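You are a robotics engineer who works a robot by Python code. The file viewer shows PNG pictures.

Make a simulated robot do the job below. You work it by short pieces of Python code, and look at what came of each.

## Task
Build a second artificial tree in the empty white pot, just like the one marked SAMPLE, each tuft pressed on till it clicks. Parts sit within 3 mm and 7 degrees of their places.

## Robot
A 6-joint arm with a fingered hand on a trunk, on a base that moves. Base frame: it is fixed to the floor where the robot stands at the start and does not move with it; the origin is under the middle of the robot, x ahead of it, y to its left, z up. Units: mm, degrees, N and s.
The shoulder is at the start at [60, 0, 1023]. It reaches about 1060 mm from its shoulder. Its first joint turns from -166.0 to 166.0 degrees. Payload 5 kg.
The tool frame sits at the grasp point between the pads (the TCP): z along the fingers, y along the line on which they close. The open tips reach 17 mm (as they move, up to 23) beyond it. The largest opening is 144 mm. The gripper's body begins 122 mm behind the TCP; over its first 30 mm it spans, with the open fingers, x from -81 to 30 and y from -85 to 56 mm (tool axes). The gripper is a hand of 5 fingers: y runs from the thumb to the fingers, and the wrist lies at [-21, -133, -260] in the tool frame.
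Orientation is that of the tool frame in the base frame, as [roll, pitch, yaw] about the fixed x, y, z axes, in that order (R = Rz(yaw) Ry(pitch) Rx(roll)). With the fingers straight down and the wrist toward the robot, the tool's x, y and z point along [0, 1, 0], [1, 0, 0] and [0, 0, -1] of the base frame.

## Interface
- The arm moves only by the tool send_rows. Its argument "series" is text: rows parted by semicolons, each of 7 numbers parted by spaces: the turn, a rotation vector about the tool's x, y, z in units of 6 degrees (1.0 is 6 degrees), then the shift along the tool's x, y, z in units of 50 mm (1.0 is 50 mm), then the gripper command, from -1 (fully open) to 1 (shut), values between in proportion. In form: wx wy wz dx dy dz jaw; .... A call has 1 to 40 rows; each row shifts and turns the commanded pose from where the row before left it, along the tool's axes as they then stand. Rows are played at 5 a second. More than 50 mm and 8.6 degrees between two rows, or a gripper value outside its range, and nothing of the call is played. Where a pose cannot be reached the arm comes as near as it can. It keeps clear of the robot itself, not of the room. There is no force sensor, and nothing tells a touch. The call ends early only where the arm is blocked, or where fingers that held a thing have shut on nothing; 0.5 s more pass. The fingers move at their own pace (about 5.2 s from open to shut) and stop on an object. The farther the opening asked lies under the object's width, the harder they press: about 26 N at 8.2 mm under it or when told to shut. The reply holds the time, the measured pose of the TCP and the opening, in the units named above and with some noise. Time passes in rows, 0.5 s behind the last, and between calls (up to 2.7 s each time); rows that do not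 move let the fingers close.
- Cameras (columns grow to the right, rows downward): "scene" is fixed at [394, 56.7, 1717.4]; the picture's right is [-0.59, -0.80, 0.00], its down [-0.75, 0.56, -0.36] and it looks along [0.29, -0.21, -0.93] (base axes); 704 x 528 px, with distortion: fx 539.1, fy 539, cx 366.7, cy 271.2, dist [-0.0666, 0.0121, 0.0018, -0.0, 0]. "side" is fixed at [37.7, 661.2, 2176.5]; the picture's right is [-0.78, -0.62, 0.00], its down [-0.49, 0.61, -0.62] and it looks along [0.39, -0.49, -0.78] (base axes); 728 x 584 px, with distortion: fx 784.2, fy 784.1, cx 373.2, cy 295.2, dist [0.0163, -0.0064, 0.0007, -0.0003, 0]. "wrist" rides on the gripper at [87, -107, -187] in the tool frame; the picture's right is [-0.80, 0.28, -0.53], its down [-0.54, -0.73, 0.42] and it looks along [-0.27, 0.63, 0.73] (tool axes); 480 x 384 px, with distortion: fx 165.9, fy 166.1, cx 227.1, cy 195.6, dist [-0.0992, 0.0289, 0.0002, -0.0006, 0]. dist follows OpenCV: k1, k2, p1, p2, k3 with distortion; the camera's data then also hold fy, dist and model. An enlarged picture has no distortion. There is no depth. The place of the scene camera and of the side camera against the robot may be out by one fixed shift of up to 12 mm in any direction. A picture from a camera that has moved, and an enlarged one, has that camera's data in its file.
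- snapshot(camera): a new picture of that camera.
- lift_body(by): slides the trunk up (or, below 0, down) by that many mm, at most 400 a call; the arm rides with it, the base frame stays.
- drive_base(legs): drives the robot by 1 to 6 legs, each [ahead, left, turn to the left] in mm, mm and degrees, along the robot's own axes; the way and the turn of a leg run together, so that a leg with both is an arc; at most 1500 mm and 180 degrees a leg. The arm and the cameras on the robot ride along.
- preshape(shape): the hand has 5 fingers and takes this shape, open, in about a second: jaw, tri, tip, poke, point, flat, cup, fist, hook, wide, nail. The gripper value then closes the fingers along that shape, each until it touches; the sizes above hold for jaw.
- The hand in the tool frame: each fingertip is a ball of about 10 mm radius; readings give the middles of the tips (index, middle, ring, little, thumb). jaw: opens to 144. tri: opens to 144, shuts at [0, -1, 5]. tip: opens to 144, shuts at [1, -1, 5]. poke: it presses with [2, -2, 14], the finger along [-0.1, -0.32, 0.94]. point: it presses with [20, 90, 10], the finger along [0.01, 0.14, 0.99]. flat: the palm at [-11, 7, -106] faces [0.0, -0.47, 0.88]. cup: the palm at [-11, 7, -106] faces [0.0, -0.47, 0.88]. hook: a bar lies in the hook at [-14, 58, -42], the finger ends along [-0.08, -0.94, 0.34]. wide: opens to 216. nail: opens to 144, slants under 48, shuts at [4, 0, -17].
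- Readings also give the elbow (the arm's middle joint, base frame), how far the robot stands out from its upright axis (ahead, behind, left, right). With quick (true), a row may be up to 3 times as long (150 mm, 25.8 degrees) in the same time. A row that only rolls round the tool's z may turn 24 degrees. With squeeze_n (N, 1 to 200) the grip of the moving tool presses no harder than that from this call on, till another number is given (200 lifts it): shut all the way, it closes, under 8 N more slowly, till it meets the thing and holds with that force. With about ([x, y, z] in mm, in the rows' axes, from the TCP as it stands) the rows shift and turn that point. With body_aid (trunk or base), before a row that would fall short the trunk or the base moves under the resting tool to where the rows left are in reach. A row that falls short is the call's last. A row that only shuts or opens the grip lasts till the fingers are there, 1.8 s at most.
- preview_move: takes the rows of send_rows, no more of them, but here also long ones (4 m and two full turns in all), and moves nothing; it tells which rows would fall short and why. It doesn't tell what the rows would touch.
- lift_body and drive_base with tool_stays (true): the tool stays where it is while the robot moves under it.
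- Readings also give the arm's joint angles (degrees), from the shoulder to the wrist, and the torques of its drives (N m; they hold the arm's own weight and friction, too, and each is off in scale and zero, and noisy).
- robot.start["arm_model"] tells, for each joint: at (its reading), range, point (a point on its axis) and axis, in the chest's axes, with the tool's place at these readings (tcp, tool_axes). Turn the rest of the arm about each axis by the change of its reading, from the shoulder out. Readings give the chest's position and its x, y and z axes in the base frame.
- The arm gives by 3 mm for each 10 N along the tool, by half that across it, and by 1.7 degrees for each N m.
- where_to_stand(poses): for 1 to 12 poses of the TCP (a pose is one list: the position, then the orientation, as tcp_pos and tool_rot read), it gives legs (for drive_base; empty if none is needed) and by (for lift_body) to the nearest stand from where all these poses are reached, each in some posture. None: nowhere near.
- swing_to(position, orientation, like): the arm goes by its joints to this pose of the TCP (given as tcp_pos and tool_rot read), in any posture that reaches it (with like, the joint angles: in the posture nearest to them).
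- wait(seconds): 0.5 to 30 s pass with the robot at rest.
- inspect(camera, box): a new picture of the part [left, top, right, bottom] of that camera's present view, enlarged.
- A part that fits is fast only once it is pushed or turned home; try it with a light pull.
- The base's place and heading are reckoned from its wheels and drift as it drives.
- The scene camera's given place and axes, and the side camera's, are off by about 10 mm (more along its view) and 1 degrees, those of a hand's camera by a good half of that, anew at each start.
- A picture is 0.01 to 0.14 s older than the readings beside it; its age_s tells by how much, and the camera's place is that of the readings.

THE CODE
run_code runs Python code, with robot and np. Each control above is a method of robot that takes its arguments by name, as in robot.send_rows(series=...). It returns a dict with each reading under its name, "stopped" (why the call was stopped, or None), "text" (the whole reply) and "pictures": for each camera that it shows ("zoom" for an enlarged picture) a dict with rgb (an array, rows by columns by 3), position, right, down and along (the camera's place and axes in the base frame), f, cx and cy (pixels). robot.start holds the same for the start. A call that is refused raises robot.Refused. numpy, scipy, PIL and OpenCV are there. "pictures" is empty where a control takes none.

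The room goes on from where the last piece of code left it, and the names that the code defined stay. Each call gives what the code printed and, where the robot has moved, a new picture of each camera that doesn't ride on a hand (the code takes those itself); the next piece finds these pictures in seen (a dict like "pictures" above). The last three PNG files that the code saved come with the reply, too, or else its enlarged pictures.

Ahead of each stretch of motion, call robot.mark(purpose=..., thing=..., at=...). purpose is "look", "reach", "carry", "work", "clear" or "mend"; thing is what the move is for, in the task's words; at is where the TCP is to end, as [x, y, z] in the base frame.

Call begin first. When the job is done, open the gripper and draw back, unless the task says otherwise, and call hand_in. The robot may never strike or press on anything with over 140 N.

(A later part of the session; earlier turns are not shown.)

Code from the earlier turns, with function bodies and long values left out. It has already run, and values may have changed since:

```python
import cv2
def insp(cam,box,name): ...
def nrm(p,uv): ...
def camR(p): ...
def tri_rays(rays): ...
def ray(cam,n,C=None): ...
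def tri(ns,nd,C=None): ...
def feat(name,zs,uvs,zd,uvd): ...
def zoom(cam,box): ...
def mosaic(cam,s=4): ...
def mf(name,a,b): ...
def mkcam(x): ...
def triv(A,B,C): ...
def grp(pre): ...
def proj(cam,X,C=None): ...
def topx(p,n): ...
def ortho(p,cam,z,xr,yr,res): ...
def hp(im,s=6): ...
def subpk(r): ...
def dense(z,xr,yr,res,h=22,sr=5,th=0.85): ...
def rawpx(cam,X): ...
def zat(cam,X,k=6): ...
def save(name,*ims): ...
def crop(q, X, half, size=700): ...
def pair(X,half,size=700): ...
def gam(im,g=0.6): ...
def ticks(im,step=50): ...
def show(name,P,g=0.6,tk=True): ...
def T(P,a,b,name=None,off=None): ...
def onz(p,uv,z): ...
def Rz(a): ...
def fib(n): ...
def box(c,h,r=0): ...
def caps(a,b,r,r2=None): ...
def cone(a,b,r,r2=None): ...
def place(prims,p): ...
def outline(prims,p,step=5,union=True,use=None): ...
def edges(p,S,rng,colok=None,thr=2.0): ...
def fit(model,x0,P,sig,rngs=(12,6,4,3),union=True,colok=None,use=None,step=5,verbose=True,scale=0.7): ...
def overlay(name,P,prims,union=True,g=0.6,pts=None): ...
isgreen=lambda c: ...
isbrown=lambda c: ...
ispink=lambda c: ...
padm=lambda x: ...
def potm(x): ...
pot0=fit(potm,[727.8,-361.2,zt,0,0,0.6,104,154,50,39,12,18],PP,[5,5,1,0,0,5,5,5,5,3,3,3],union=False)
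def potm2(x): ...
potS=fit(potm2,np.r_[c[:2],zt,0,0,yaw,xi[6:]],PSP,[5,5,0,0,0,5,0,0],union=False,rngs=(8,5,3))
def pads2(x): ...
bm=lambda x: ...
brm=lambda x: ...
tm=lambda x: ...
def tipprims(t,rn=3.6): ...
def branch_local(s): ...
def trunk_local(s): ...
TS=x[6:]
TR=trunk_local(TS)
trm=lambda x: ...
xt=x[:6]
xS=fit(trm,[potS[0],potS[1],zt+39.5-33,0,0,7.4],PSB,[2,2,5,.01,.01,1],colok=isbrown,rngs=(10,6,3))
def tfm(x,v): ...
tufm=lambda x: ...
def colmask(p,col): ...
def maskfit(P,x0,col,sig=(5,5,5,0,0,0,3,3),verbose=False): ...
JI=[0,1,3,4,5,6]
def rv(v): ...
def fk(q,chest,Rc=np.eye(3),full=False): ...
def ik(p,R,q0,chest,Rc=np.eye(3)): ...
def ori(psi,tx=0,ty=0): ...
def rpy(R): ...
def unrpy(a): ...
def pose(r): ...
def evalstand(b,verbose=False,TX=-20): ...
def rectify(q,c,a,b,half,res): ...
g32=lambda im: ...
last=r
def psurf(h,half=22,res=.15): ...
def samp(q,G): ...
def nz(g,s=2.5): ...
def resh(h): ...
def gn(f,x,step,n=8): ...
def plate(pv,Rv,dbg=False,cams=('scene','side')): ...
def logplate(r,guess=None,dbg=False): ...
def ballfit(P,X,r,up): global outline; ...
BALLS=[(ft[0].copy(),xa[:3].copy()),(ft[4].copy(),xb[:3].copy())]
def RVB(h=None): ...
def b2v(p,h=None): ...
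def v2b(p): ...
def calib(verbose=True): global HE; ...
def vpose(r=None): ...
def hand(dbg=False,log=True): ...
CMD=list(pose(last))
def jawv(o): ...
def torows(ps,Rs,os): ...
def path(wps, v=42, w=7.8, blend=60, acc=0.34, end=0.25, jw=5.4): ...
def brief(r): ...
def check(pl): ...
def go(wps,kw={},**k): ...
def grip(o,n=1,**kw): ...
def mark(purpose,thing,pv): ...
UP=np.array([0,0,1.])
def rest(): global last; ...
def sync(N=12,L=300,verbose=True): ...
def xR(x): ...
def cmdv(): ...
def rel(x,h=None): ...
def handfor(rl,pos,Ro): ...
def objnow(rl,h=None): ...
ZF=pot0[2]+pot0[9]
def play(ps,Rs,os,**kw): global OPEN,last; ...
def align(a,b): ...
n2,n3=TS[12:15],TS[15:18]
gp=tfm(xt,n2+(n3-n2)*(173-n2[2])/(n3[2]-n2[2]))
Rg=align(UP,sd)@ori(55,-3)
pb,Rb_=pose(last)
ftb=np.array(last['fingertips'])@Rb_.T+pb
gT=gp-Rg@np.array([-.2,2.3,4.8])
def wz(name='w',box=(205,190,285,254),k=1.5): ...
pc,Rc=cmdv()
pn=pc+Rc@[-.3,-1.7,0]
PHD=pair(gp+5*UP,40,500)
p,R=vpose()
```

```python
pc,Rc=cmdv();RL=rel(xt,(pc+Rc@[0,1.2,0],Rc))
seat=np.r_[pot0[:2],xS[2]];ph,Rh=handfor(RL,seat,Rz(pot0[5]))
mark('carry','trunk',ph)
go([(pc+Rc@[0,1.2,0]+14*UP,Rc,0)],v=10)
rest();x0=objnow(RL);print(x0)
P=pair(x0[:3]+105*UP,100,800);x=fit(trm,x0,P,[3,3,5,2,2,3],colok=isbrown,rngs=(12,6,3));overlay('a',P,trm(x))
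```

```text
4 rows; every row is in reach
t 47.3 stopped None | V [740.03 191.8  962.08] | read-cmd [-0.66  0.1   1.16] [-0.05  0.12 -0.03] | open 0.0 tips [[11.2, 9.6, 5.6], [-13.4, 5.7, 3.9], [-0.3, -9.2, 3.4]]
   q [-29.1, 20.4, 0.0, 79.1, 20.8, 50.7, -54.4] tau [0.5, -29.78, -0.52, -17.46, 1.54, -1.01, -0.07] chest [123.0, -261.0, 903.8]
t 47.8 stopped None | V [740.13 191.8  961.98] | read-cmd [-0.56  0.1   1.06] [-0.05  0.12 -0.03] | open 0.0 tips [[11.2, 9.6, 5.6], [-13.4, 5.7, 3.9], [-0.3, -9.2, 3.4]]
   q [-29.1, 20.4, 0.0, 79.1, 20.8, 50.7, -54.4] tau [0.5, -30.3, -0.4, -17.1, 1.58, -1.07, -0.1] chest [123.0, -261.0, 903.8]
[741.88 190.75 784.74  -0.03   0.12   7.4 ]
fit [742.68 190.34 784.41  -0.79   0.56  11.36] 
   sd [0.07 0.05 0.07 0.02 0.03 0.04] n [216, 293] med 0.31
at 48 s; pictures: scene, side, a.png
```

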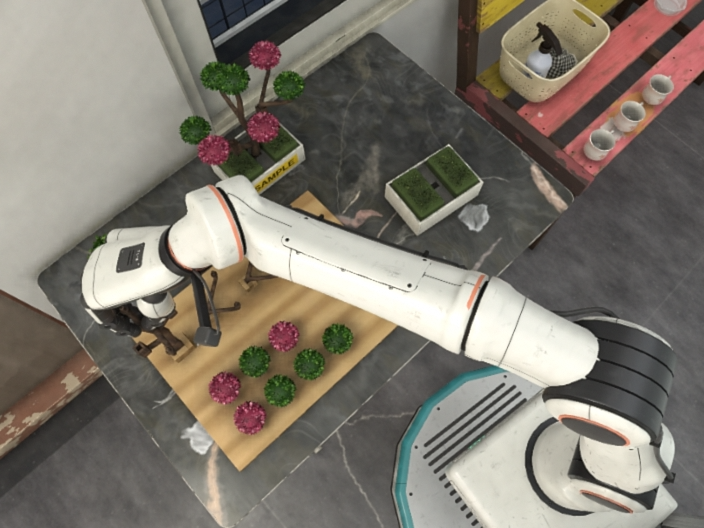

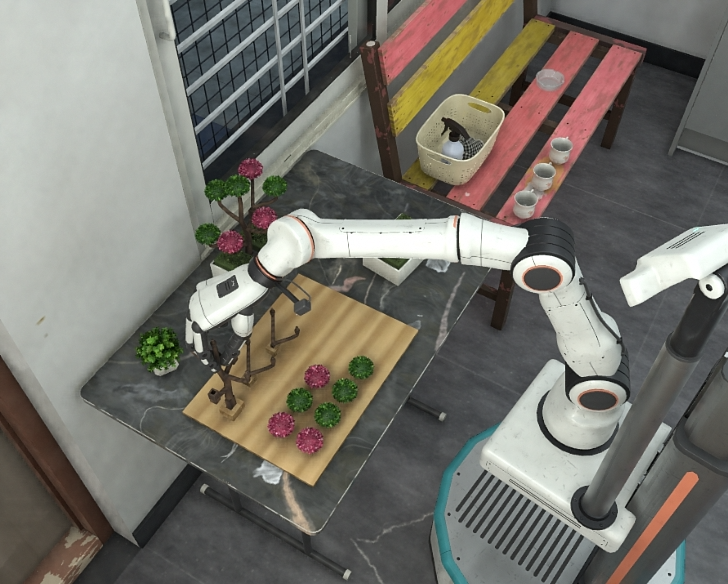

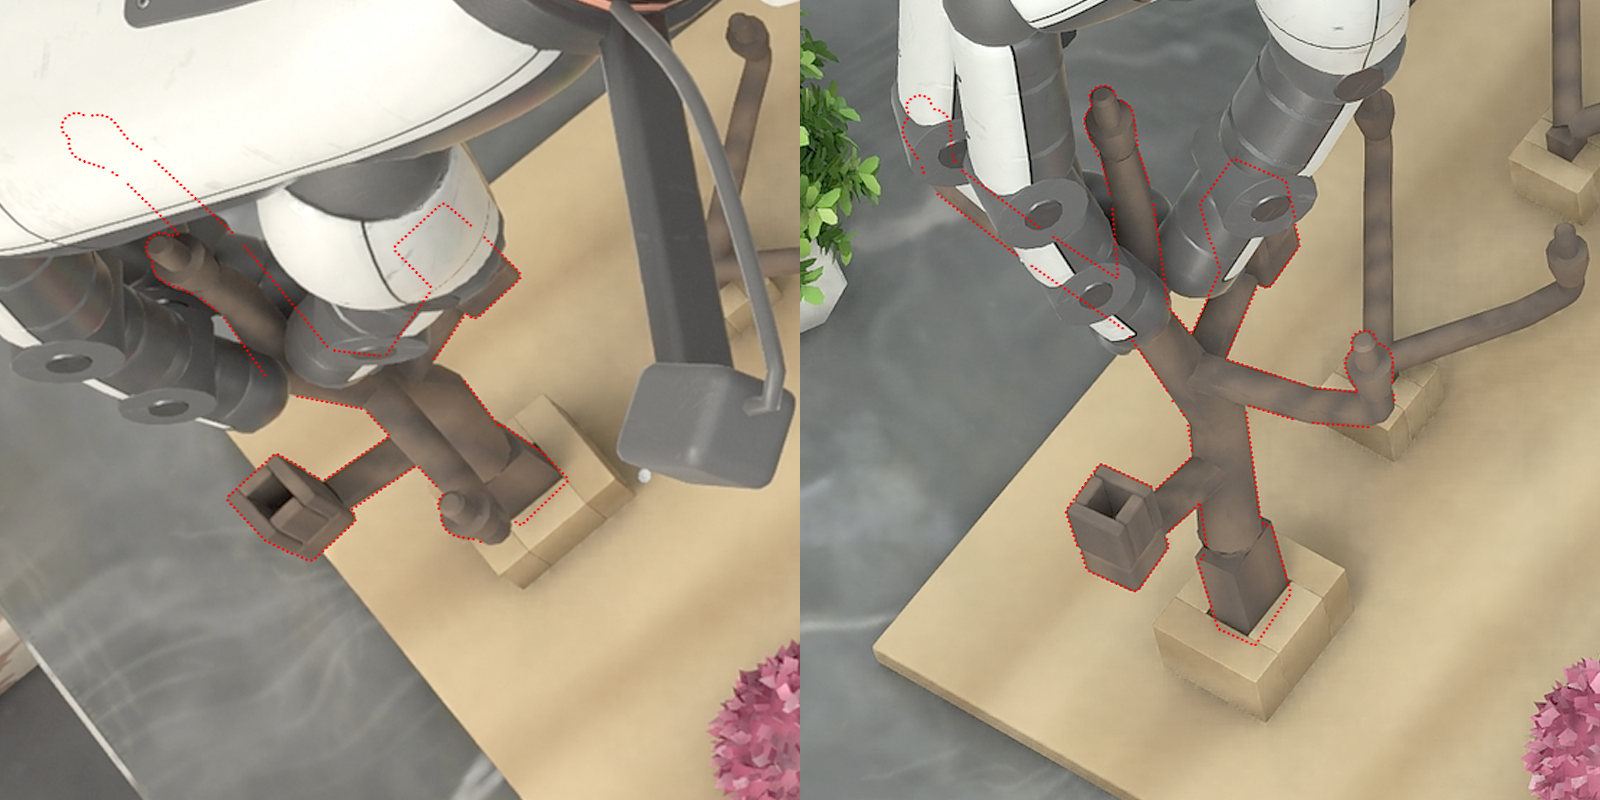

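```python
pc,Rc=cmdv();RL=rel(x);ph,Rh=handfor(RL,seat,Rz(pot0[5]))
go([(pc+100*UP,Rc,0,55),(ph+[0,10,112],Rh,0,45),(ph+66*UP,Rh,0)],v=38,acc=.2,end=.2)
rest();hand();x0=objnow(RL);print(x0)
P=pair(x0[:3]+105*UP,105,800);x=fit(trm,x0,P,[5,5,5,3,3,5],colok=isbrown,rngs=(20,12,6,3));overlay('a',P,trm(x))
```

```text
22 rows; every row is in reach
t 53.5 stopped None | V [ 724.24 -361.28 1010.38] | read-cmd [ 0.27 -0.06 -1.24] [ 0.03  0.1  -0.06] | open 0.0 tips [[11.2, 9.6, 5.6], [-13.1, 4.4, 3.8], [0.9, -7.6, 2.2]]
   q [30.6, 11.8, 0.0, 84.2, 19.8, 94.5, -108.1] tau [0.08, -25.02, -0.42, -15.11, 3.04, 1.2, -0.05] chest [122.6, -261.4, 902.5]
t 54.0 stopped None | V [ 724.24 -361.08 1010.38] | read-cmd [ 0.27  0.14 -1.24] [ 0.03  0.1  -0.06] | open 0.0 tips [[11.2, 9.6, 5.6], [-13.1, 4.4, 3.8], [0.9, -7.6, 2.2]]
   q [30.6, 11.8, 0.0, 84.2, 19.8, 94.4, -108.0] tau [0.57, -24.66, -0.38, -15.33, 2.94, 1.27, -0.11] chest [122.6, -261.4, 902.5]
plate score [0.93 0.89] miss 0.04
hand seen minus read [-0.13  0.09 -0.91]
[ 727.86 -360.49  832.83    0.03    0.1     0.07]
fit [ 729.03 -365.29  832.71   -1.8    -0.12    0.15] 
   sd [0.1  0.14 0.15 0.05 0.04 0.03] n [384, 401] med 0.45
at 54 s; pictures: scene, side, a.png
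```

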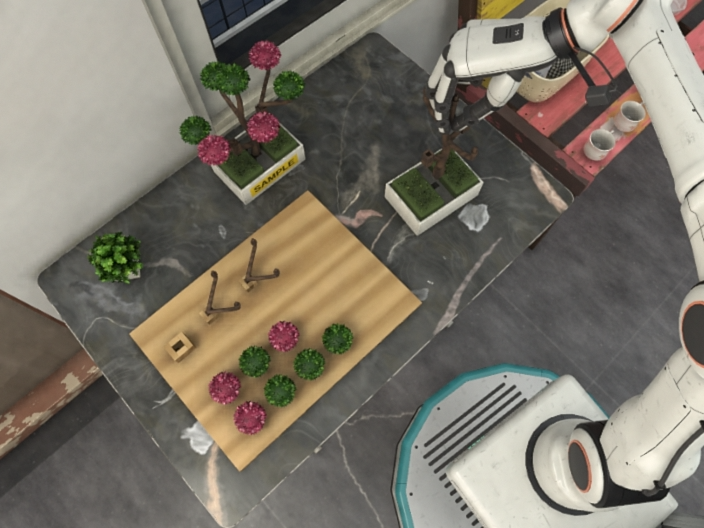

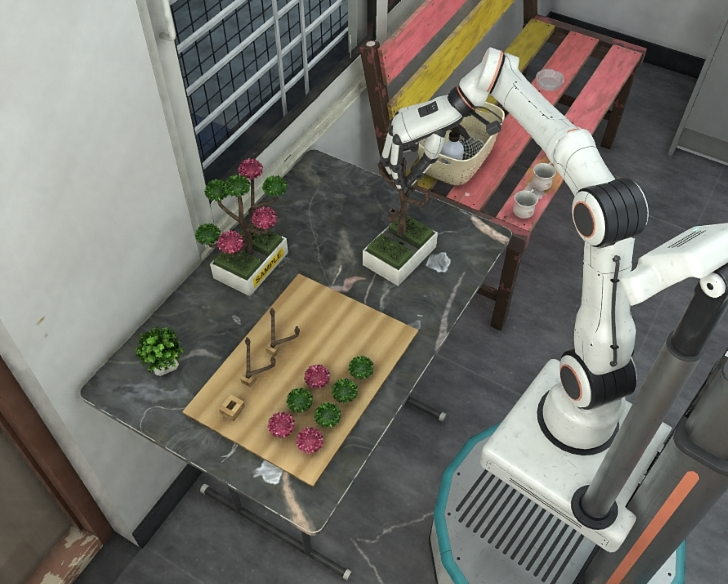

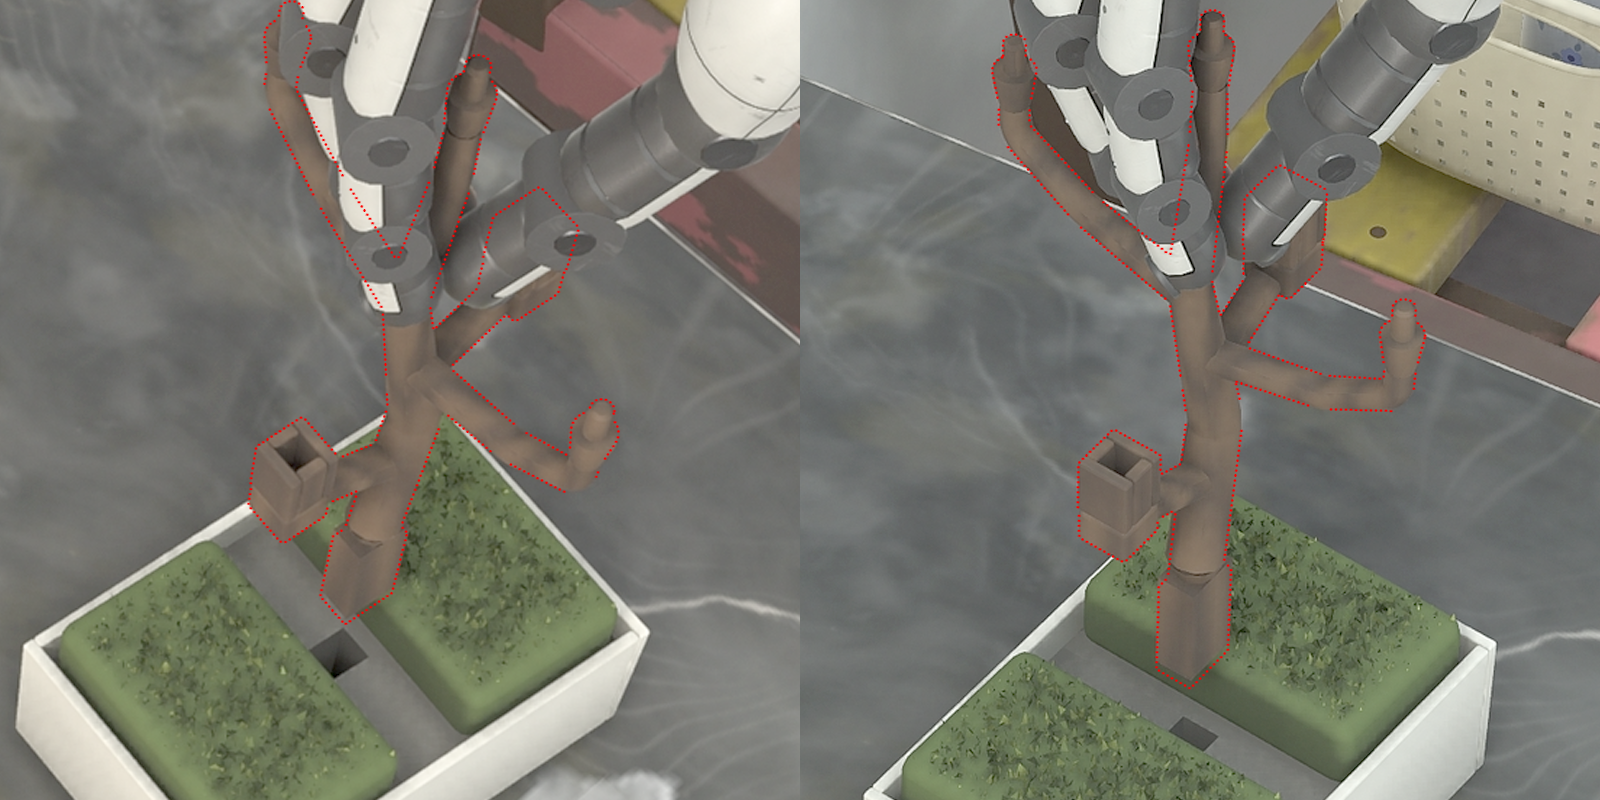

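```python
PFo=pair(x[:3]+2*UP,26,600);overlay('a',PFo,trm(x)+potm(pot0)[1:])
x2=fit(trm,x,pair(x0[:3]+105*UP,105,800)+PFo,[5,5,5,3,3,5],colok=isbrown,rngs=(6,3))
xp=fit(potm,pot0,pair(pot0[:3]+35*UP,100),[2,2,0,0,0,2]+[0]*6,union=False,rngs=(3,2))
```

```text
fit [ 729.11 -364.89  832.57   -1.61   -0.13    0.29] 
   sd [0.07 0.09 0.13 0.04 0.03 0.03] n [371, 403, 106, 58] med 0.48
fit [ 727.82 -360.71  762.71    0.      0.      0.13  105.11  154.66   51.3    39.53   12.19   18.14] 
   sd [0.02 0.02 0.   0.   0.   0.02 0.   0.   0.   0.   0.   0.  ] n [381, 354] med 0.24
at 54 s; pictures: a.png
```

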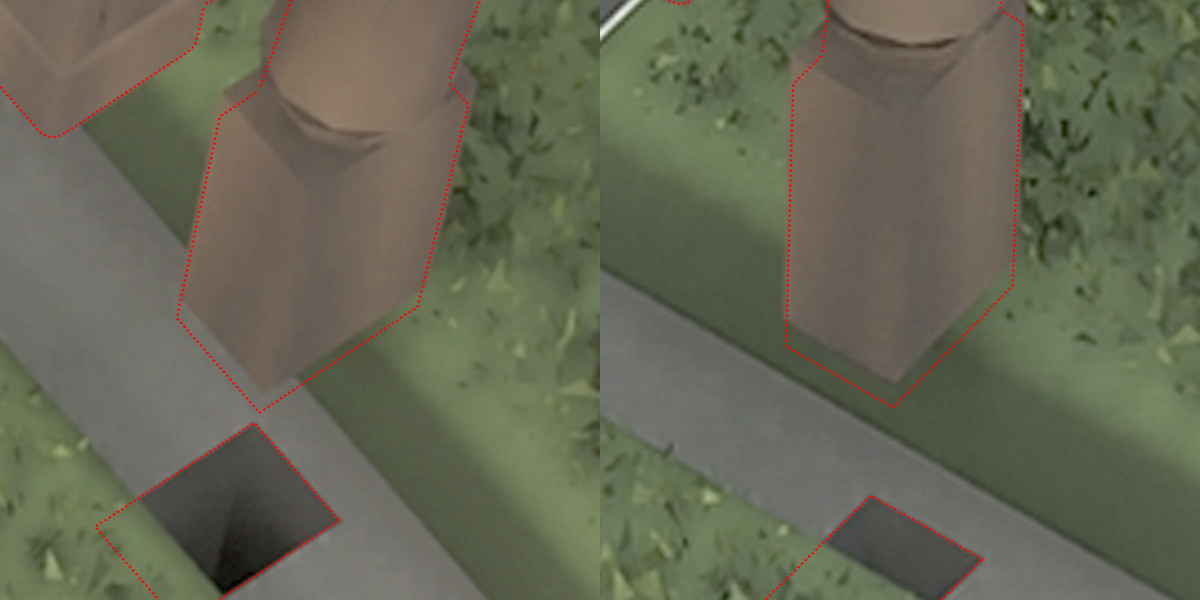

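```python
tm2=lambda x:place([box([0,0,(x[8]+x[9])/2],[x[6],x[7],(x[9]-x[8])/2])]+TR[1:],x[:6])
Pw=pair(x0[:3]+105*UP,105,800);PFo=pair(x[:3]+20*UP,30,400)
x3=fit(tm2,np.r_[x,5.8,8.8,3.3,37],Pw+PFo,[5,5,5,3,3,5,1,1,2,2],colok=isbrown,rngs=(6,4,3))
TR[0]=box([0,0,(x3[8]+x3[9])/2],[x3[6],x3[7],(x3[9]-x3[8])/2]);x=x3[:6]
def seetrunk(x0,name='a',rngs=(12,6,3)):
    Pw=pair(x0[:3]+115*UP,105,800);Pf=pair(x0[:3]+20*UP,30,400)
    x=fit(trm,x0,Pw+Pf,[5,5,5,3,3,5],colok=isbrown,rngs=rngs);overlay(name,Pf,trm(x)+potm(pot0)[1:],False);return x
RL=rel(x,cmdv());ph,Rh=handfor(RL,np.r_[pot0[:2],ZF+1.5],Rz(pot0[5]));print(ph-cmdv()[0])
go([(ph+21*UP,Rh,0,5),(ph,Rh,0)],v=9)
rest();x=seetrunk(objnow(RL,cmdv()));print('foot error',x[:2]-pot0[:2],x[2]-ZF)
```

```text
fit [ 729.14 -365.47  832.3    -1.77   -0.1     0.17    6.      8.94    3.72   38.04] 
   sd [0.06 0.08 0.12 0.04 0.03 0.03 0.03 0.03 0.14 0.16] n [384, 410, 160, 134] med 0.39
[ -0.91  -0.78 -28.5 ]
6 rows; every row is in reach
t 55.6 stopped None | V [ 722.6  -361.53  982.84] | read-cmd [-0.46  0.47 -0.26] [ 0.02 -0.09  0.02] | open 0.0 tips [[11.2, 9.6, 5.6], [-13.1, 4.4, 3.8], [0.9, -7.6, 2.2]]
   q [31.4, 12.5, 0.0, 87.9, 22.8, 92.3, -110.6] tau [0.83, -25.26, -0.28, -15.0, 3.06, 1.38, -0.11] chest [122.6, -261.4, 902.5]
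t 56.1 stopped None | V [ 722.6  -361.63  983.04] | read-cmd [-0.46  0.37 -0.06] [ 0.02 -0.09  0.02] | open 0.0 tips [[11.2, 9.6, 5.6], [-13.1, 4.4, 3.8], [0.9, -7.6, 2.2]]
   q [31.4, 12.5, 0.0, 87.9, 22.7, 92.3, -110.6] tau [0.56, -24.78, -0.45, -15.43, 2.95, 1.44, -0.08] chest [122.6, -261.4, 902.5]
fit [ 728.12 -361.31  804.85   -0.21   -0.16    0.11] 
   sd [0.06 0.08 0.13 0.02 0.02 0.02] n [389, 430, 135, 88] med 0.43
foot error [ 0.21 -0.59] 2.6058159069880276
at 56 s; pictures: scene, side, a.png
```

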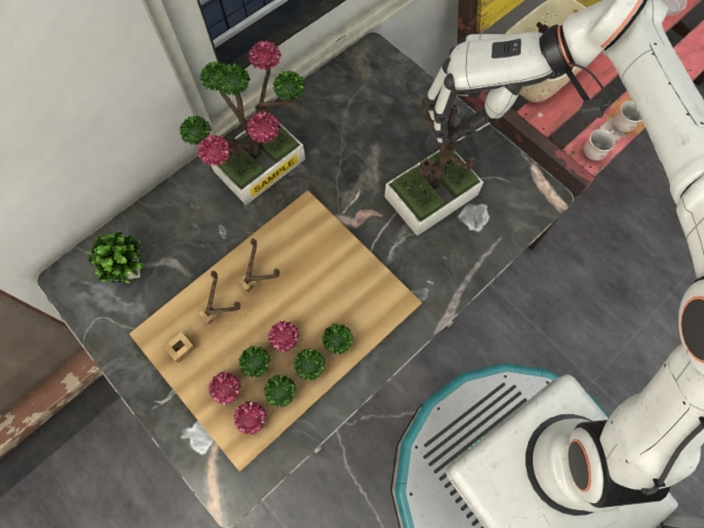

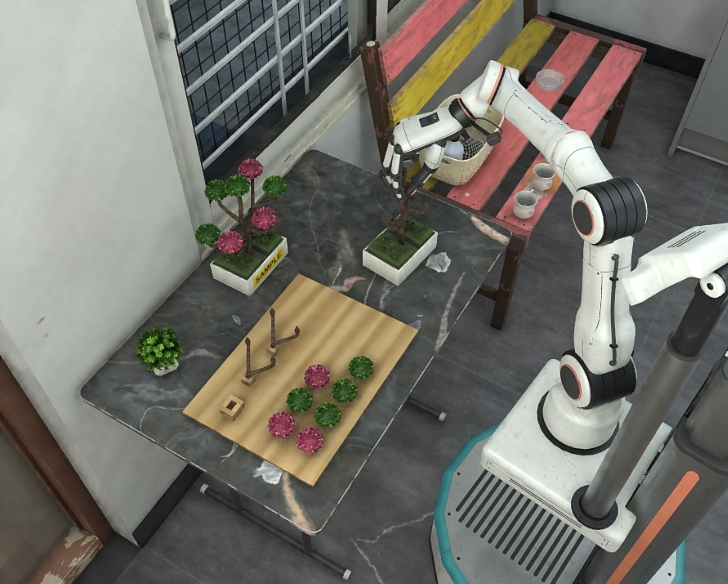

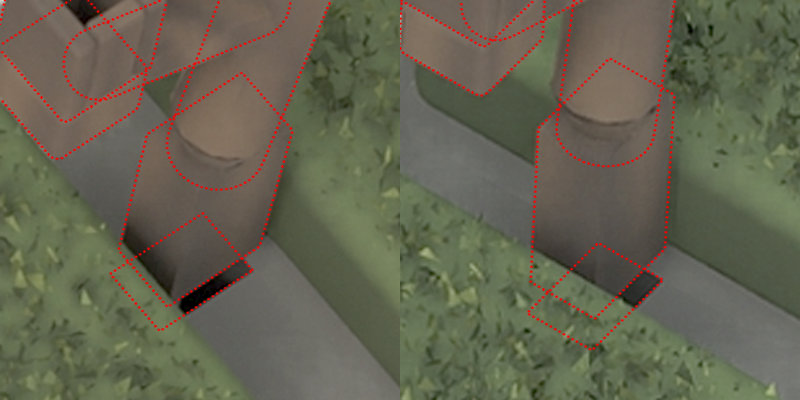

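```python
def force(r0,r1=None):
    r1=r1 or last;p,R,J,Ax=fk(r1['joint angles'],r1['chest position'],np.array(r1['chest axes']).T,True)
    Jv=np.cross(Ax,p-J)/1000;dt=(np.array(r1['joint torques'])-r0['joint torques'])[JI];w=1/np.array([.4,.6,.5,.12,.12,.06])
    return -np.linalg.lstsq(Jv*w[:,None],dt*w,rcond=None)[0]
r0=last;pc,Rc=cmdv();dz=x[2]-xS[2]
mark('work','trunk',pc-dz*UP)
pn=pc+[-.1,.4,0]
go([(pn-1*UP,Rc,0,.5),(pn-13*UP,Rc,0)],v=4)
print('force',force(r0))
x=seetrunk(np.r_[pot0[:2],x[2]-13,0,0,.1]);print('foot error',x[:2]-pot0[:2],x[2]-ZF)
```

```text
6 rows; every row is in reach
t 57.6 stopped None | V [ 721.19 -360.95  968.68] | read-cmd [-1.79  0.64 -1.44] [ 0.02 -0.09  0.02] | open 0.0 tips [[11.2, 9.6, 5.6], [-13.1, 4.4, 3.8], [0.9, -7.6, 2.2]]
   q [31.4, 12.6, 0.0, 89.6, 23.7, 90.9, -111.5] tau [0.36, -25.25, -0.38, -15.09, 3.03, 1.41, -0.13] chest [122.6, -261.4, 902.5]
force [-0.43 -0.17  0.11]
fit [ 727.27 -360.57  792.21   -0.13   -0.27    0.1 ] 
   sd [0.06 0.08 0.12 0.03 0.02 0.03] n [368, 412, 107, 66] med 0.46
foot error [-0.64  0.14] -10.030305236353797
at 58 s; pictures: scene, side, a.png
```

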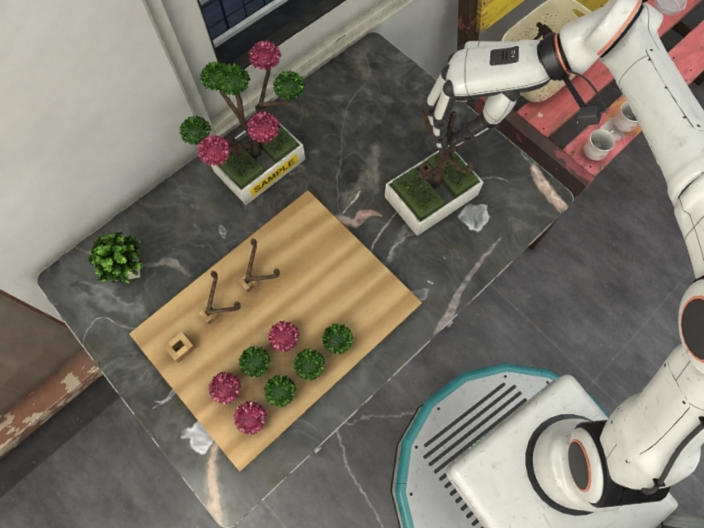

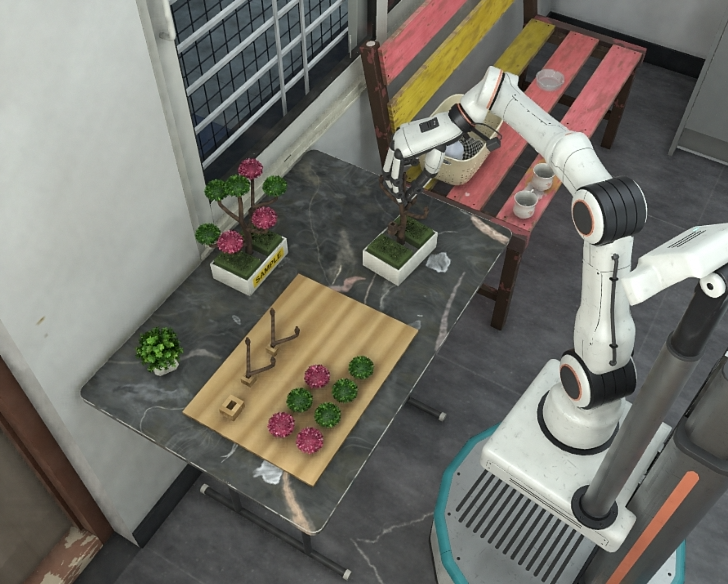

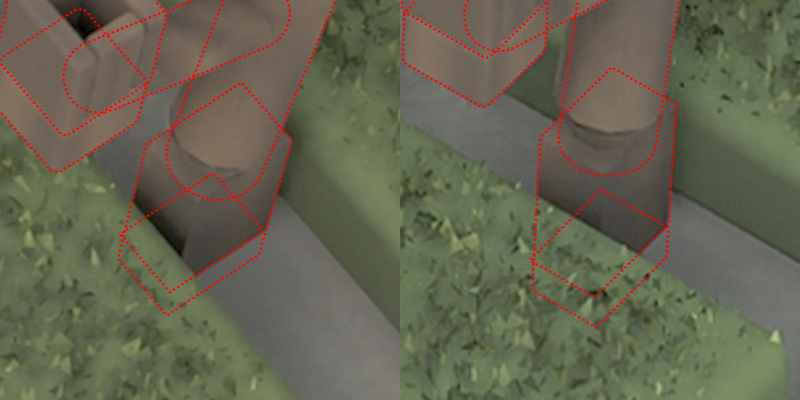

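```python
r0=last;pc,Rc=cmdv();dz=x[2]-xS[2];pseat=pc+[1.0,-.3,-dz]
go([(pseat-4*UP,Rc,0)],v=7)
print('force',force(r0));rest();print('force',force(r0))
x=seetrunk(np.r_[pot0[:2],xS[2],0,0,.1]);print('foot error',x[:2]-pot0[:2],'above sample depth',x[2]-xS[2])
```

```text
7 rows; every row is in reach
t 59.5 stopped None | V [ 722.33 -360.71  944.31] | read-cmd [-1.65  1.18  2.38] [ 0.09 -0.3  -0.  ] | open 0.0 tips [[11.2, 9.6, 5.6], [-13.1, 4.4, 3.8], [0.9, -7.6, 2.2]]
   q [31.3, 13.3, 0.0, 92.3, 25.7, 87.9, -113.1] tau [1.23, -22.25, -0.35, -12.67, 1.89, 0.96, -0.27] chest [122.4, -261.4, 902.6]
force [1.42 0.61 4.83]
t 60.0 stopped None | V [ 721.93 -361.11  944.31] | read-cmd [-2.05  0.78  2.38] [ 0.09 -0.3  -0.  ] | open 0.0 tips [[11.2, 9.6, 5.6], [-13.1, 4.4, 3.8], [0.9, -7.6, 2.2]]
   q [31.4, 13.3, 0.0, 92.4, 25.7, 88.0, -113.2] tau [0.54, -21.85, -0.36, -12.99, 1.84, 0.87, -0.23] chest [122.4, -261.4, 902.5]
force [0.83 0.09 5.63]
fit [ 727.49 -360.46  768.01   -0.18    0.07    0.41] 
   sd [0.08 0.1  0.12 0.04 0.03 0.03] n [344, 396, 73, 40] med 0.45
foot error [-0.41  0.26] above sample depth -0.041154266814260154
at 60 s; pictures: scene, side, a.png
```

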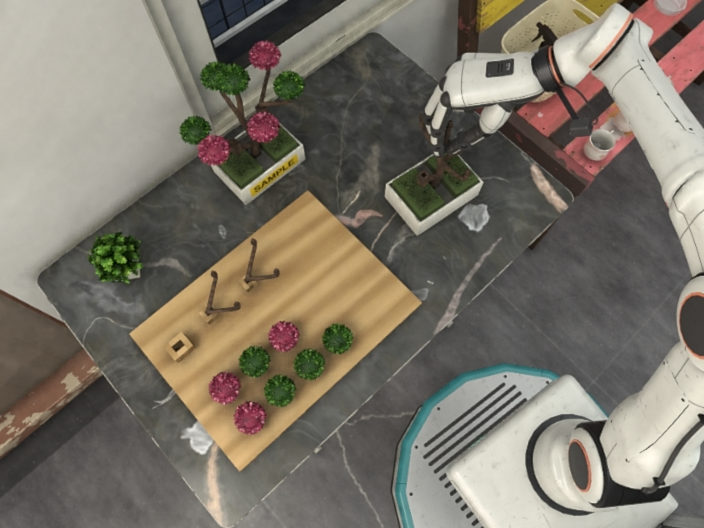

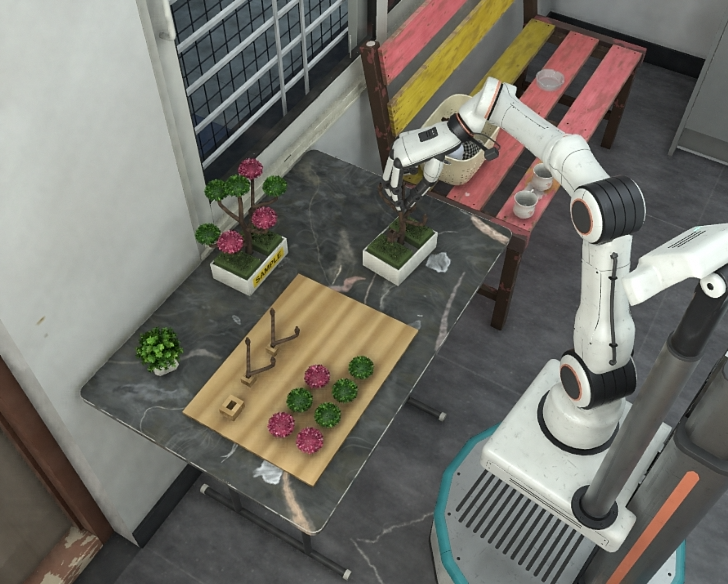

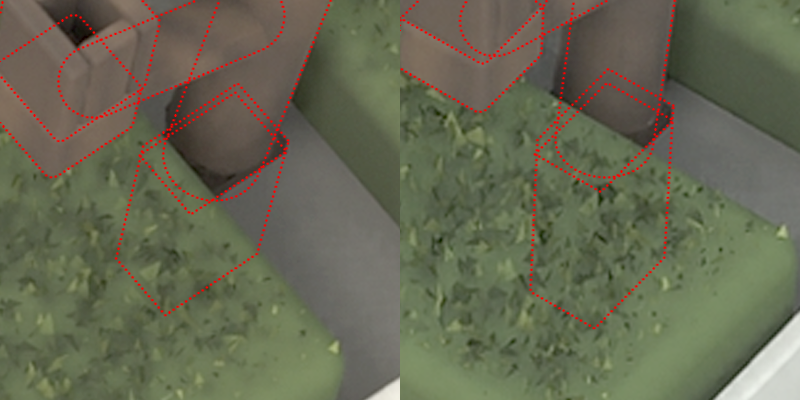

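```python
pseat=pseat+[.5,0,0]
go([(pseat-8.5*UP,Rc,0)],v=5);print('force',force(r0))
go([(pseat+2.5*UP,Rc,0)],v=5);rest();print('force',force(r0))
x=seetrunk(np.r_[pot0[:2],xS[2]+1,0,0,.1]);print('foot error',x[:2]-pot0[:2],'above sample depth',x[2]-xS[2])
xp=fit(potm,pot0,pair(pot0[:3]+35*UP,100),[2,2,2,1,1,2]+[0]*6,union=False,rngs=(6,3,2),use=[0])
```

```text
3 rows; every row is in reach
t 60.8 stopped None | V [ 723.62 -360.92  943.22] | read-cmd [-0.87  0.97  5.82] [ 0.16 -0.37 -0.02] | open 0.0 tips [[11.2, 9.6, 5.6], [-13.1, 4.4, 3.8], [0.5, -6.9, 3.8]]
   q [31.4, 13.4, 0.0, 92.5, 26.0, 87.8, -113.4] tau [0.64, -19.78, -0.32, -10.97, 1.12, 0.22, -0.38] chest [122.1, -261.4, 902.6]
force [ 0.1   0.28 10.15]
5 rows; every row is in reach
t 62.1 stopped None | V [ 723.43 -361.21  947.87] | read-cmd [-1.04  0.69 -0.58] [-0.05 -0.02  0.04] | open 0.0 tips [[12.7, 9.6, 6.3], [-13.1, 4.4, 3.8], [0.5, -6.9, 3.8]]
   q [31.3, 13.4, 0.0, 91.7, 25.2, 88.4, -112.7] tau [0.16, -25.32, -0.41, -15.41, 2.84, 1.47, -0.05] chest [122.6, -261.4, 902.5]
t 62.6 stopped None | V [ 723.53 -361.11  947.97] | read-cmd [-0.94  0.79 -0.48] [-0.05 -0.02  0.04] | open 0.0 tips [[12.7, 9.6, 6.3], [-13.1, 4.4, 3.8], [0.5, -6.9, 3.8]]
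   q [31.3, 13.4, 0.0, 91.7, 25.2, 88.4, -112.7] tau [0.59, -24.74, -0.38, -15.07, 2.95, 1.5, -0.09] chest [122.6, -261.4, 902.5]
force [ 0.62 -0.02  0.04]
fit [ 727.26 -360.35  771.76   -0.32    0.65    0.92] 
   sd [0.08 0.11 0.13 0.04 0.03 0.03] n [338, 388, 71, 41] med 0.47
foot error [-0.64  0.36] above sample depth 3.7090001572859137
fit [ 727.79 -360.76  762.75   -0.13    0.05    0.08  105.11  154.66   51.3    39.53   12.19   18.14] 
   sd [0.05 0.07 0.12 0.06 0.08 0.03 0.   0.   0.   0.   0.   0.  ] n [355, 341] med 0.24
at 63 s; pictures: scene, side, a.png
```

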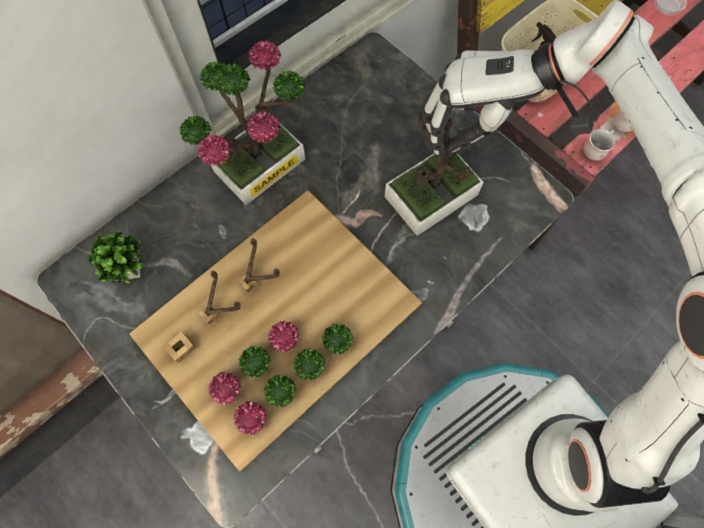

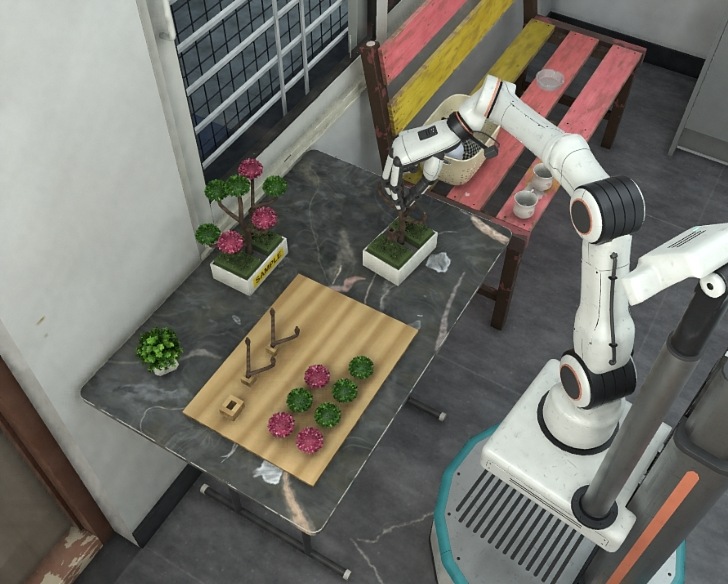

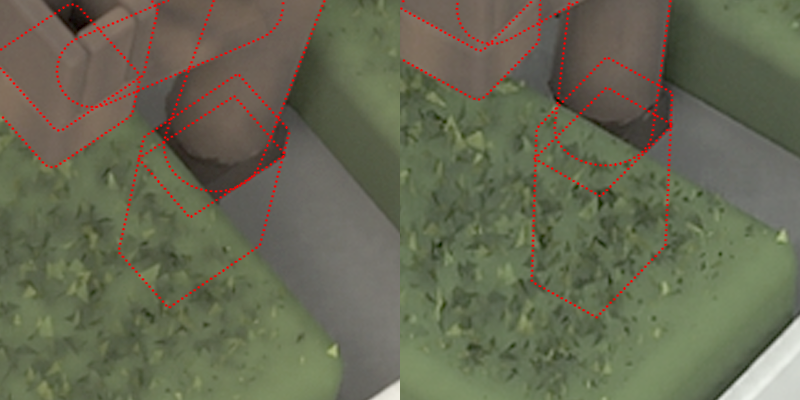

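```python
r0=last;pseat=cmdv()[0]+[-1.0,-.8,-3.7]
go([(pseat-15*UP,Rc,0)],v=5,kw=dict(squeeze_n=16));print('force',force(r0))
x=seetrunk(np.r_[pot0[:2],xS[2],0,0,.1]);print('foot error',x[:2]-pot0[:2],'above sample depth',x[2]-xS[2])
Pq=pair(xS[:3]+20*UP,30,400);overlay('b',Pq,trm(xS)+potm(np.r_[potS[:6],pot0[6:]])[1:],False)
```

```text
7 rows; every row is in reach
t 64.5 stopped None | V [ 723.79 -362.92  934.21] | read-cmd [ 0.33 -0.24  4.5 ] [-0.34 -0.58  0.11] | open 0.0 tips [[11.8, 5.2, 5.2], [-12.8, 1.8, 3.7], [2.5, -3.0, 2.2]]
   q [31.5, 13.5, 0.0, 93.4, 26.3, 86.7, -114.1] tau [-0.63, -18.72, -0.32, -10.08, 1.33, 0.72, -0.12] chest [122.6, -261.7, 903.1]
force [-0.01 -2.52 11.21]
fit [ 726.91 -359.81  768.14    0.19    1.35    0.15] 
   sd [0.08 0.11 0.13 0.04 0.03 0.03] n [298, 339, 67, 36] med 0.44
foot error [-1.   0.9] above sample depth 0.0849283624728514
at 64 s; pictures: scene, side, a.png, b.png
```

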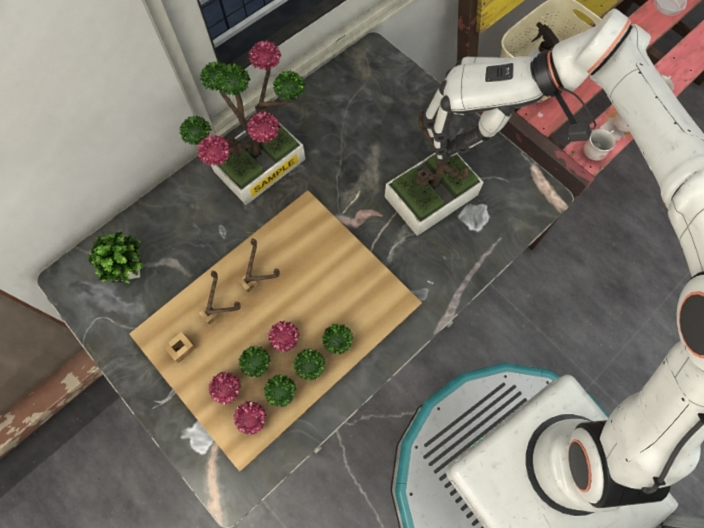

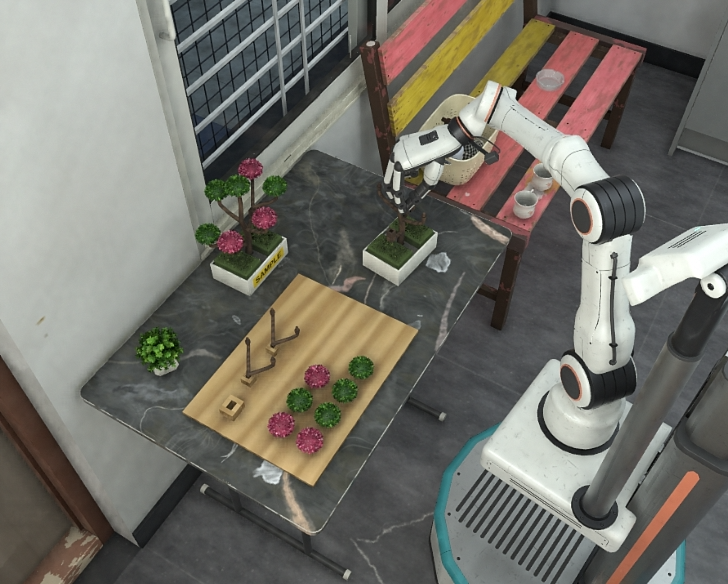

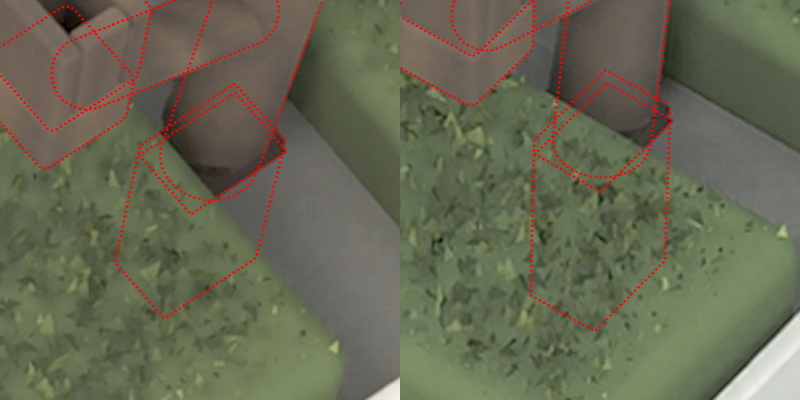

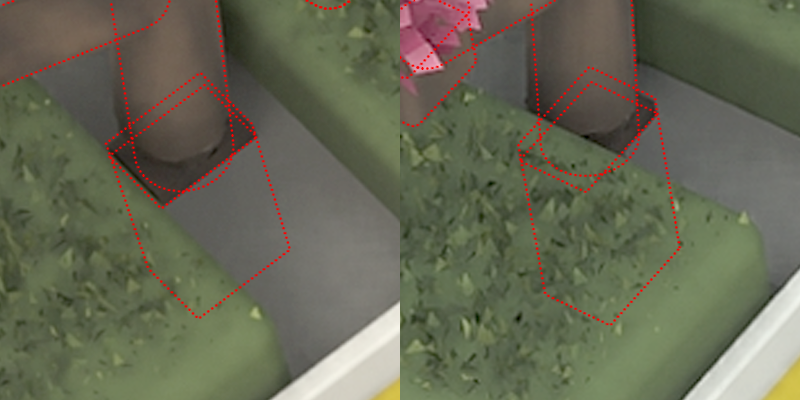

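```python
p,R=vpose()
for z in(155,165,175,185,198):
    print(z,(tfm(x,n2+(n3-n2)*(z-n2[2])/(n3[2]-n2[2]))-p)@R)
print((tfm(x,TS[:3])-p)@R)
hand()
PHD=pair(p+15*UP,45,600);overlay('a',PHD,None,pts=np.array(last['fingertips'])[[0,1,4]]*.991@R.T+p);q=wz()
xp=fit(potm,pot0,pair(pot0[:3]+35*UP,100),[2,2,2,1,1,2]+[0]*6,union=False,rngs=(6,3,2),use=[0])
```

```text
155 [ 0.76  8.99 13.37]
165 [ 0.67 10.12  3.31]
175 [ 0.57 11.25 -6.75]
185 [  0.48  12.38 -16.8 ]
198 [  0.35  13.85 -29.88]
[  4.23  22.94 -70.45]
plate score [0.95 0.91] miss 0.03
hand seen minus read [-1.1  -0.71 -0.12]
fit [ 727.8  -360.76  762.71   -0.1     0.07    0.09  105.11  154.66   51.3    39.53   12.19   18.14] 
   sd [0.05 0.08 0.12 0.06 0.08 0.03 0.   0.   0.   0.   0.   0.  ] n [349, 336] med 0.24
at 64 s; pictures: a.png, w.png
```

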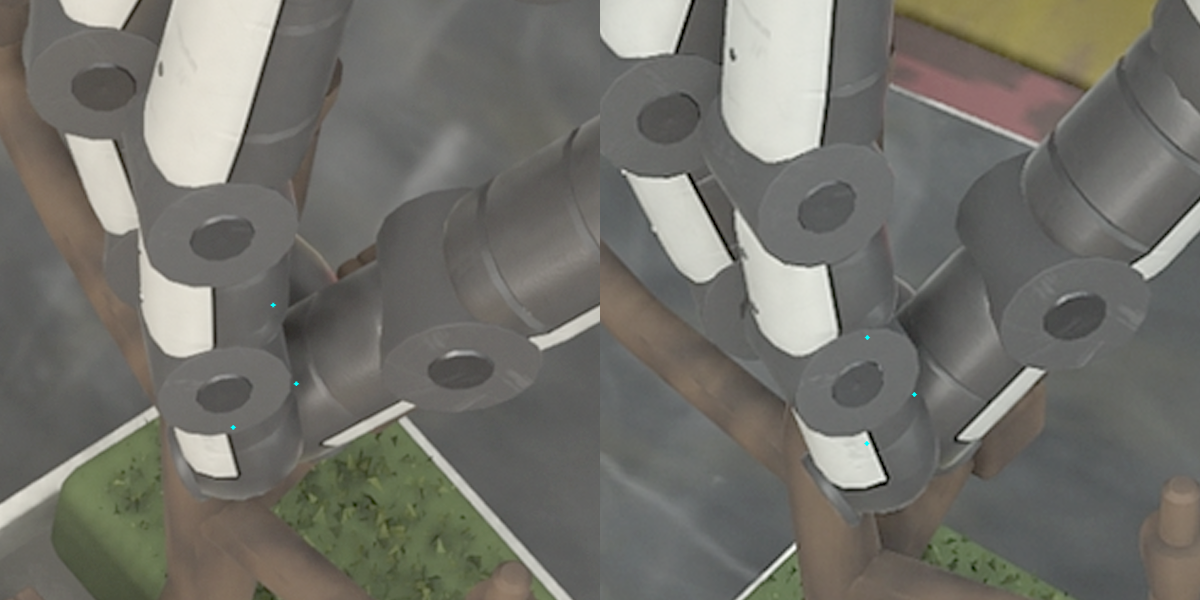

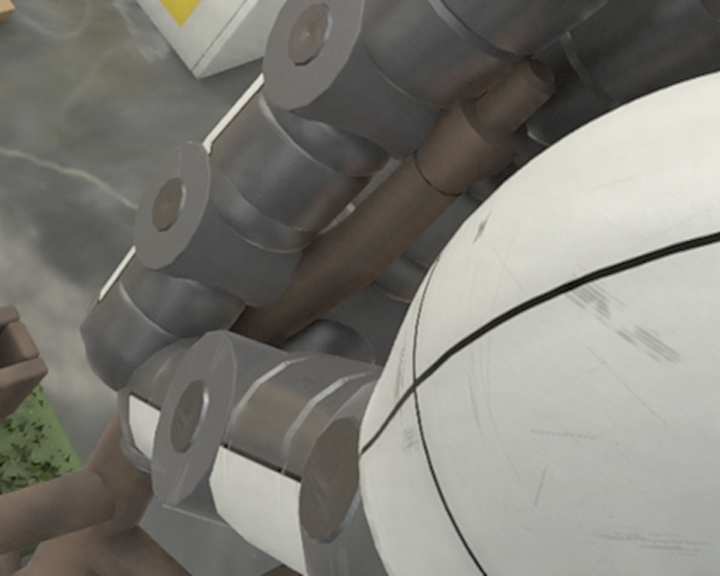

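```python
pc,Rc=cmdv();yh=Rc[:,1].copy();yh[2]=0;yh/=np.linalg.norm(yh)
mark('clear','trunk',pc+110*UP)
play([v2b(pc-yh*d) for d in(3,4.5,4.5)],[CMD[1]]*3,[12]*3);print('force',force(r0))
def potcheck(): return fit(potm,pot0,pair(pot0[:3]+35*UP,100),[2,2,2,1,1,2]+[0]*6,union=False,rngs=(10,6,3,2),use=[0],verbose=False)[:6]
xp=potcheck();print('pot',xp-pot0[:6])
x=seetrunk(x,rngs=(20,12,6,3));p,R=vpose()
for z in(165,198): print(z,(tfm(x,n2+(n3-n2)*(z-n2[2])/(n3[2]-n2[2]))-p)@R)
q=wz(k=1)
```

```text
t 65.6 stopped None | V [ 719.11 -366.67  931.35] | read-cmd [-1.05 -0.94  1.61] [-0.19 -0.3  -0.08] | open 15.5 tips [[12.5, 14.9, 4.2], [-12.9, 13.2, 4.0], [1.6, -15.9, 3.2]]
   q [32.0, 13.6, 0.0, 93.8, 26.2, 87.1, -114.7] tau [-1.27, -22.03, -0.37, -14.21, 3.25, 1.32, -0.03] chest [122.7, -261.8, 903.0]
force [-3.33 -3.03  3.9 ]
pot [ 0.82  0.78  0.53 -0.49  0.16 -0.49]
fit [ 730.16 -358.92  767.18   -0.29    1.4    -0.5 ] 
   sd [0.1  0.14 0.15 0.05 0.04 0.03] n [322, 368, 55, 22] med 0.51
165 [-0.45 20.34  3.36]
198 [ -0.38  24.19 -29.81]
at 66 s; pictures: scene, side, a.png, w.png
```

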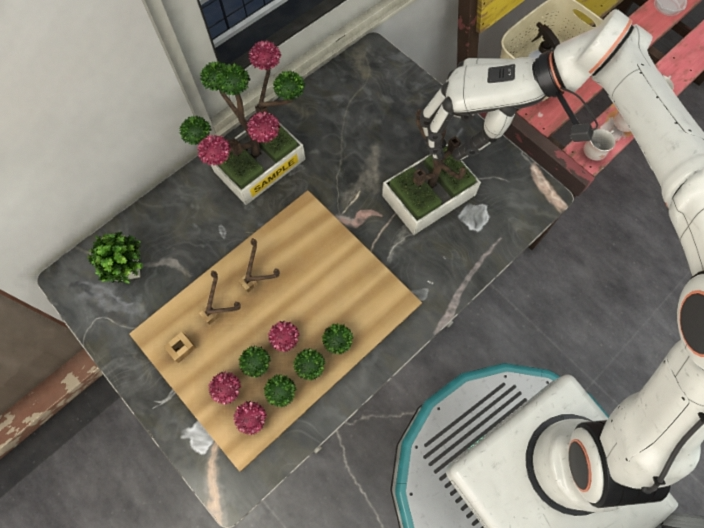

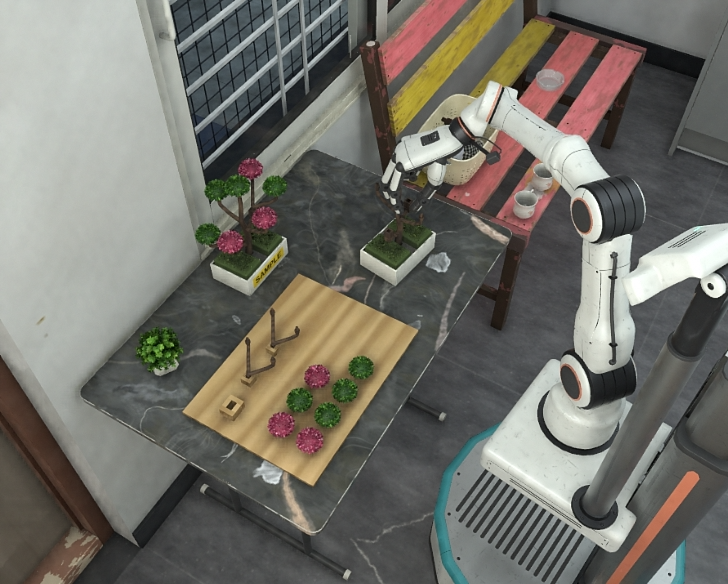

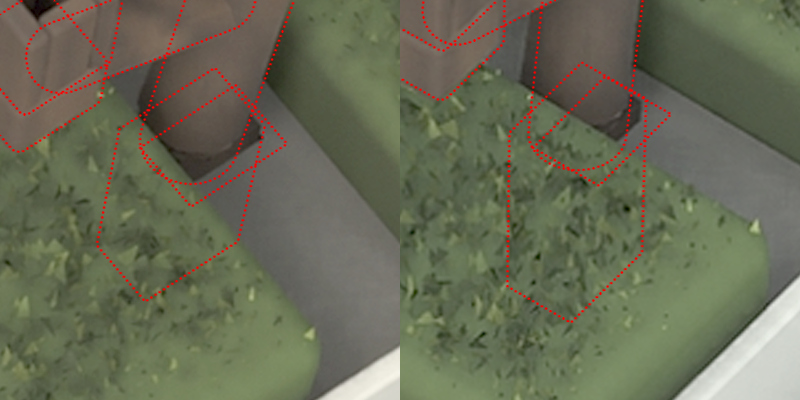

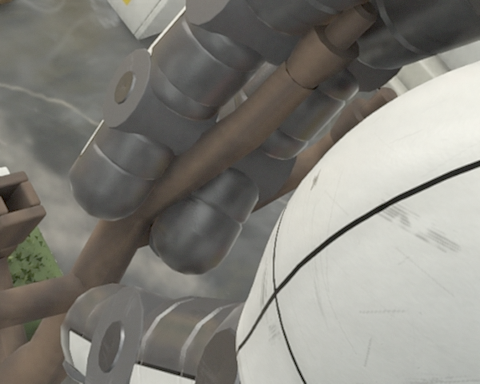

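```python
def potcheck(g=None,name=None):
    x0=pot0.copy();x0[:6]=POT[:6] if g is None else g;P=pair(x0[:3]+35*UP,100,600)
    m=lambda x:place([box([0,0,pot0[8]/2],pot0[6:9]/2,0.8)],x[:6])
    xx=fit(m,x0[:6],P,[4,4,2,2,2,3],union=False,rngs=(16,10,6,3,2),colok=lambda c:c.min(-1)>125,verbose=False)
    if name: overlay(name,P,m(xx))
    print('pot',xx,'moved',xx-pot0[:6]);return xx
POT=pot0[:6].copy();POT=potcheck([731,-359,pot0[2],0,0,-.5],'a')
rest();print('force',force(r0));hand()
p,R=vpose();PHD=pair(p+R@[0,20,-35],60,700);show('b',PHD)
q=wz(box=(215,170,295,234))
```

```text
pot [ 731.79 -357.47  762.58    0.03    0.06   -0.87] moved [ 3.89  3.24 -0.13  0.03  0.06 -1.  ]
t 66.5 stopped None | V [ 719.11 -366.96  932.14] | read-cmd [-1.05 -1.24  2.41] [-0.9  -0.15 -0.  ] | open 12.4 tips [[12.2, 16.8, 6.1], [-13.0, 15.2, 5.0], [-0.6, -18.5, 3.9]]
   q [31.7, 13.5, 0.0, 93.4, 25.5, 86.9, -114.1] tau [-1.55, -20.51, -0.35, -11.87, 2.56, 1.38, 0.04] chest [122.8, -261.7, 903.2]
force [-1.38 -4.14  7.23]
plate score [0.95 0.91] miss 0.04
hand seen minus read [ 0.82 -0.45 -0.01]
at 67 s; pictures: scene, side, a.png, b.png, w.png
```

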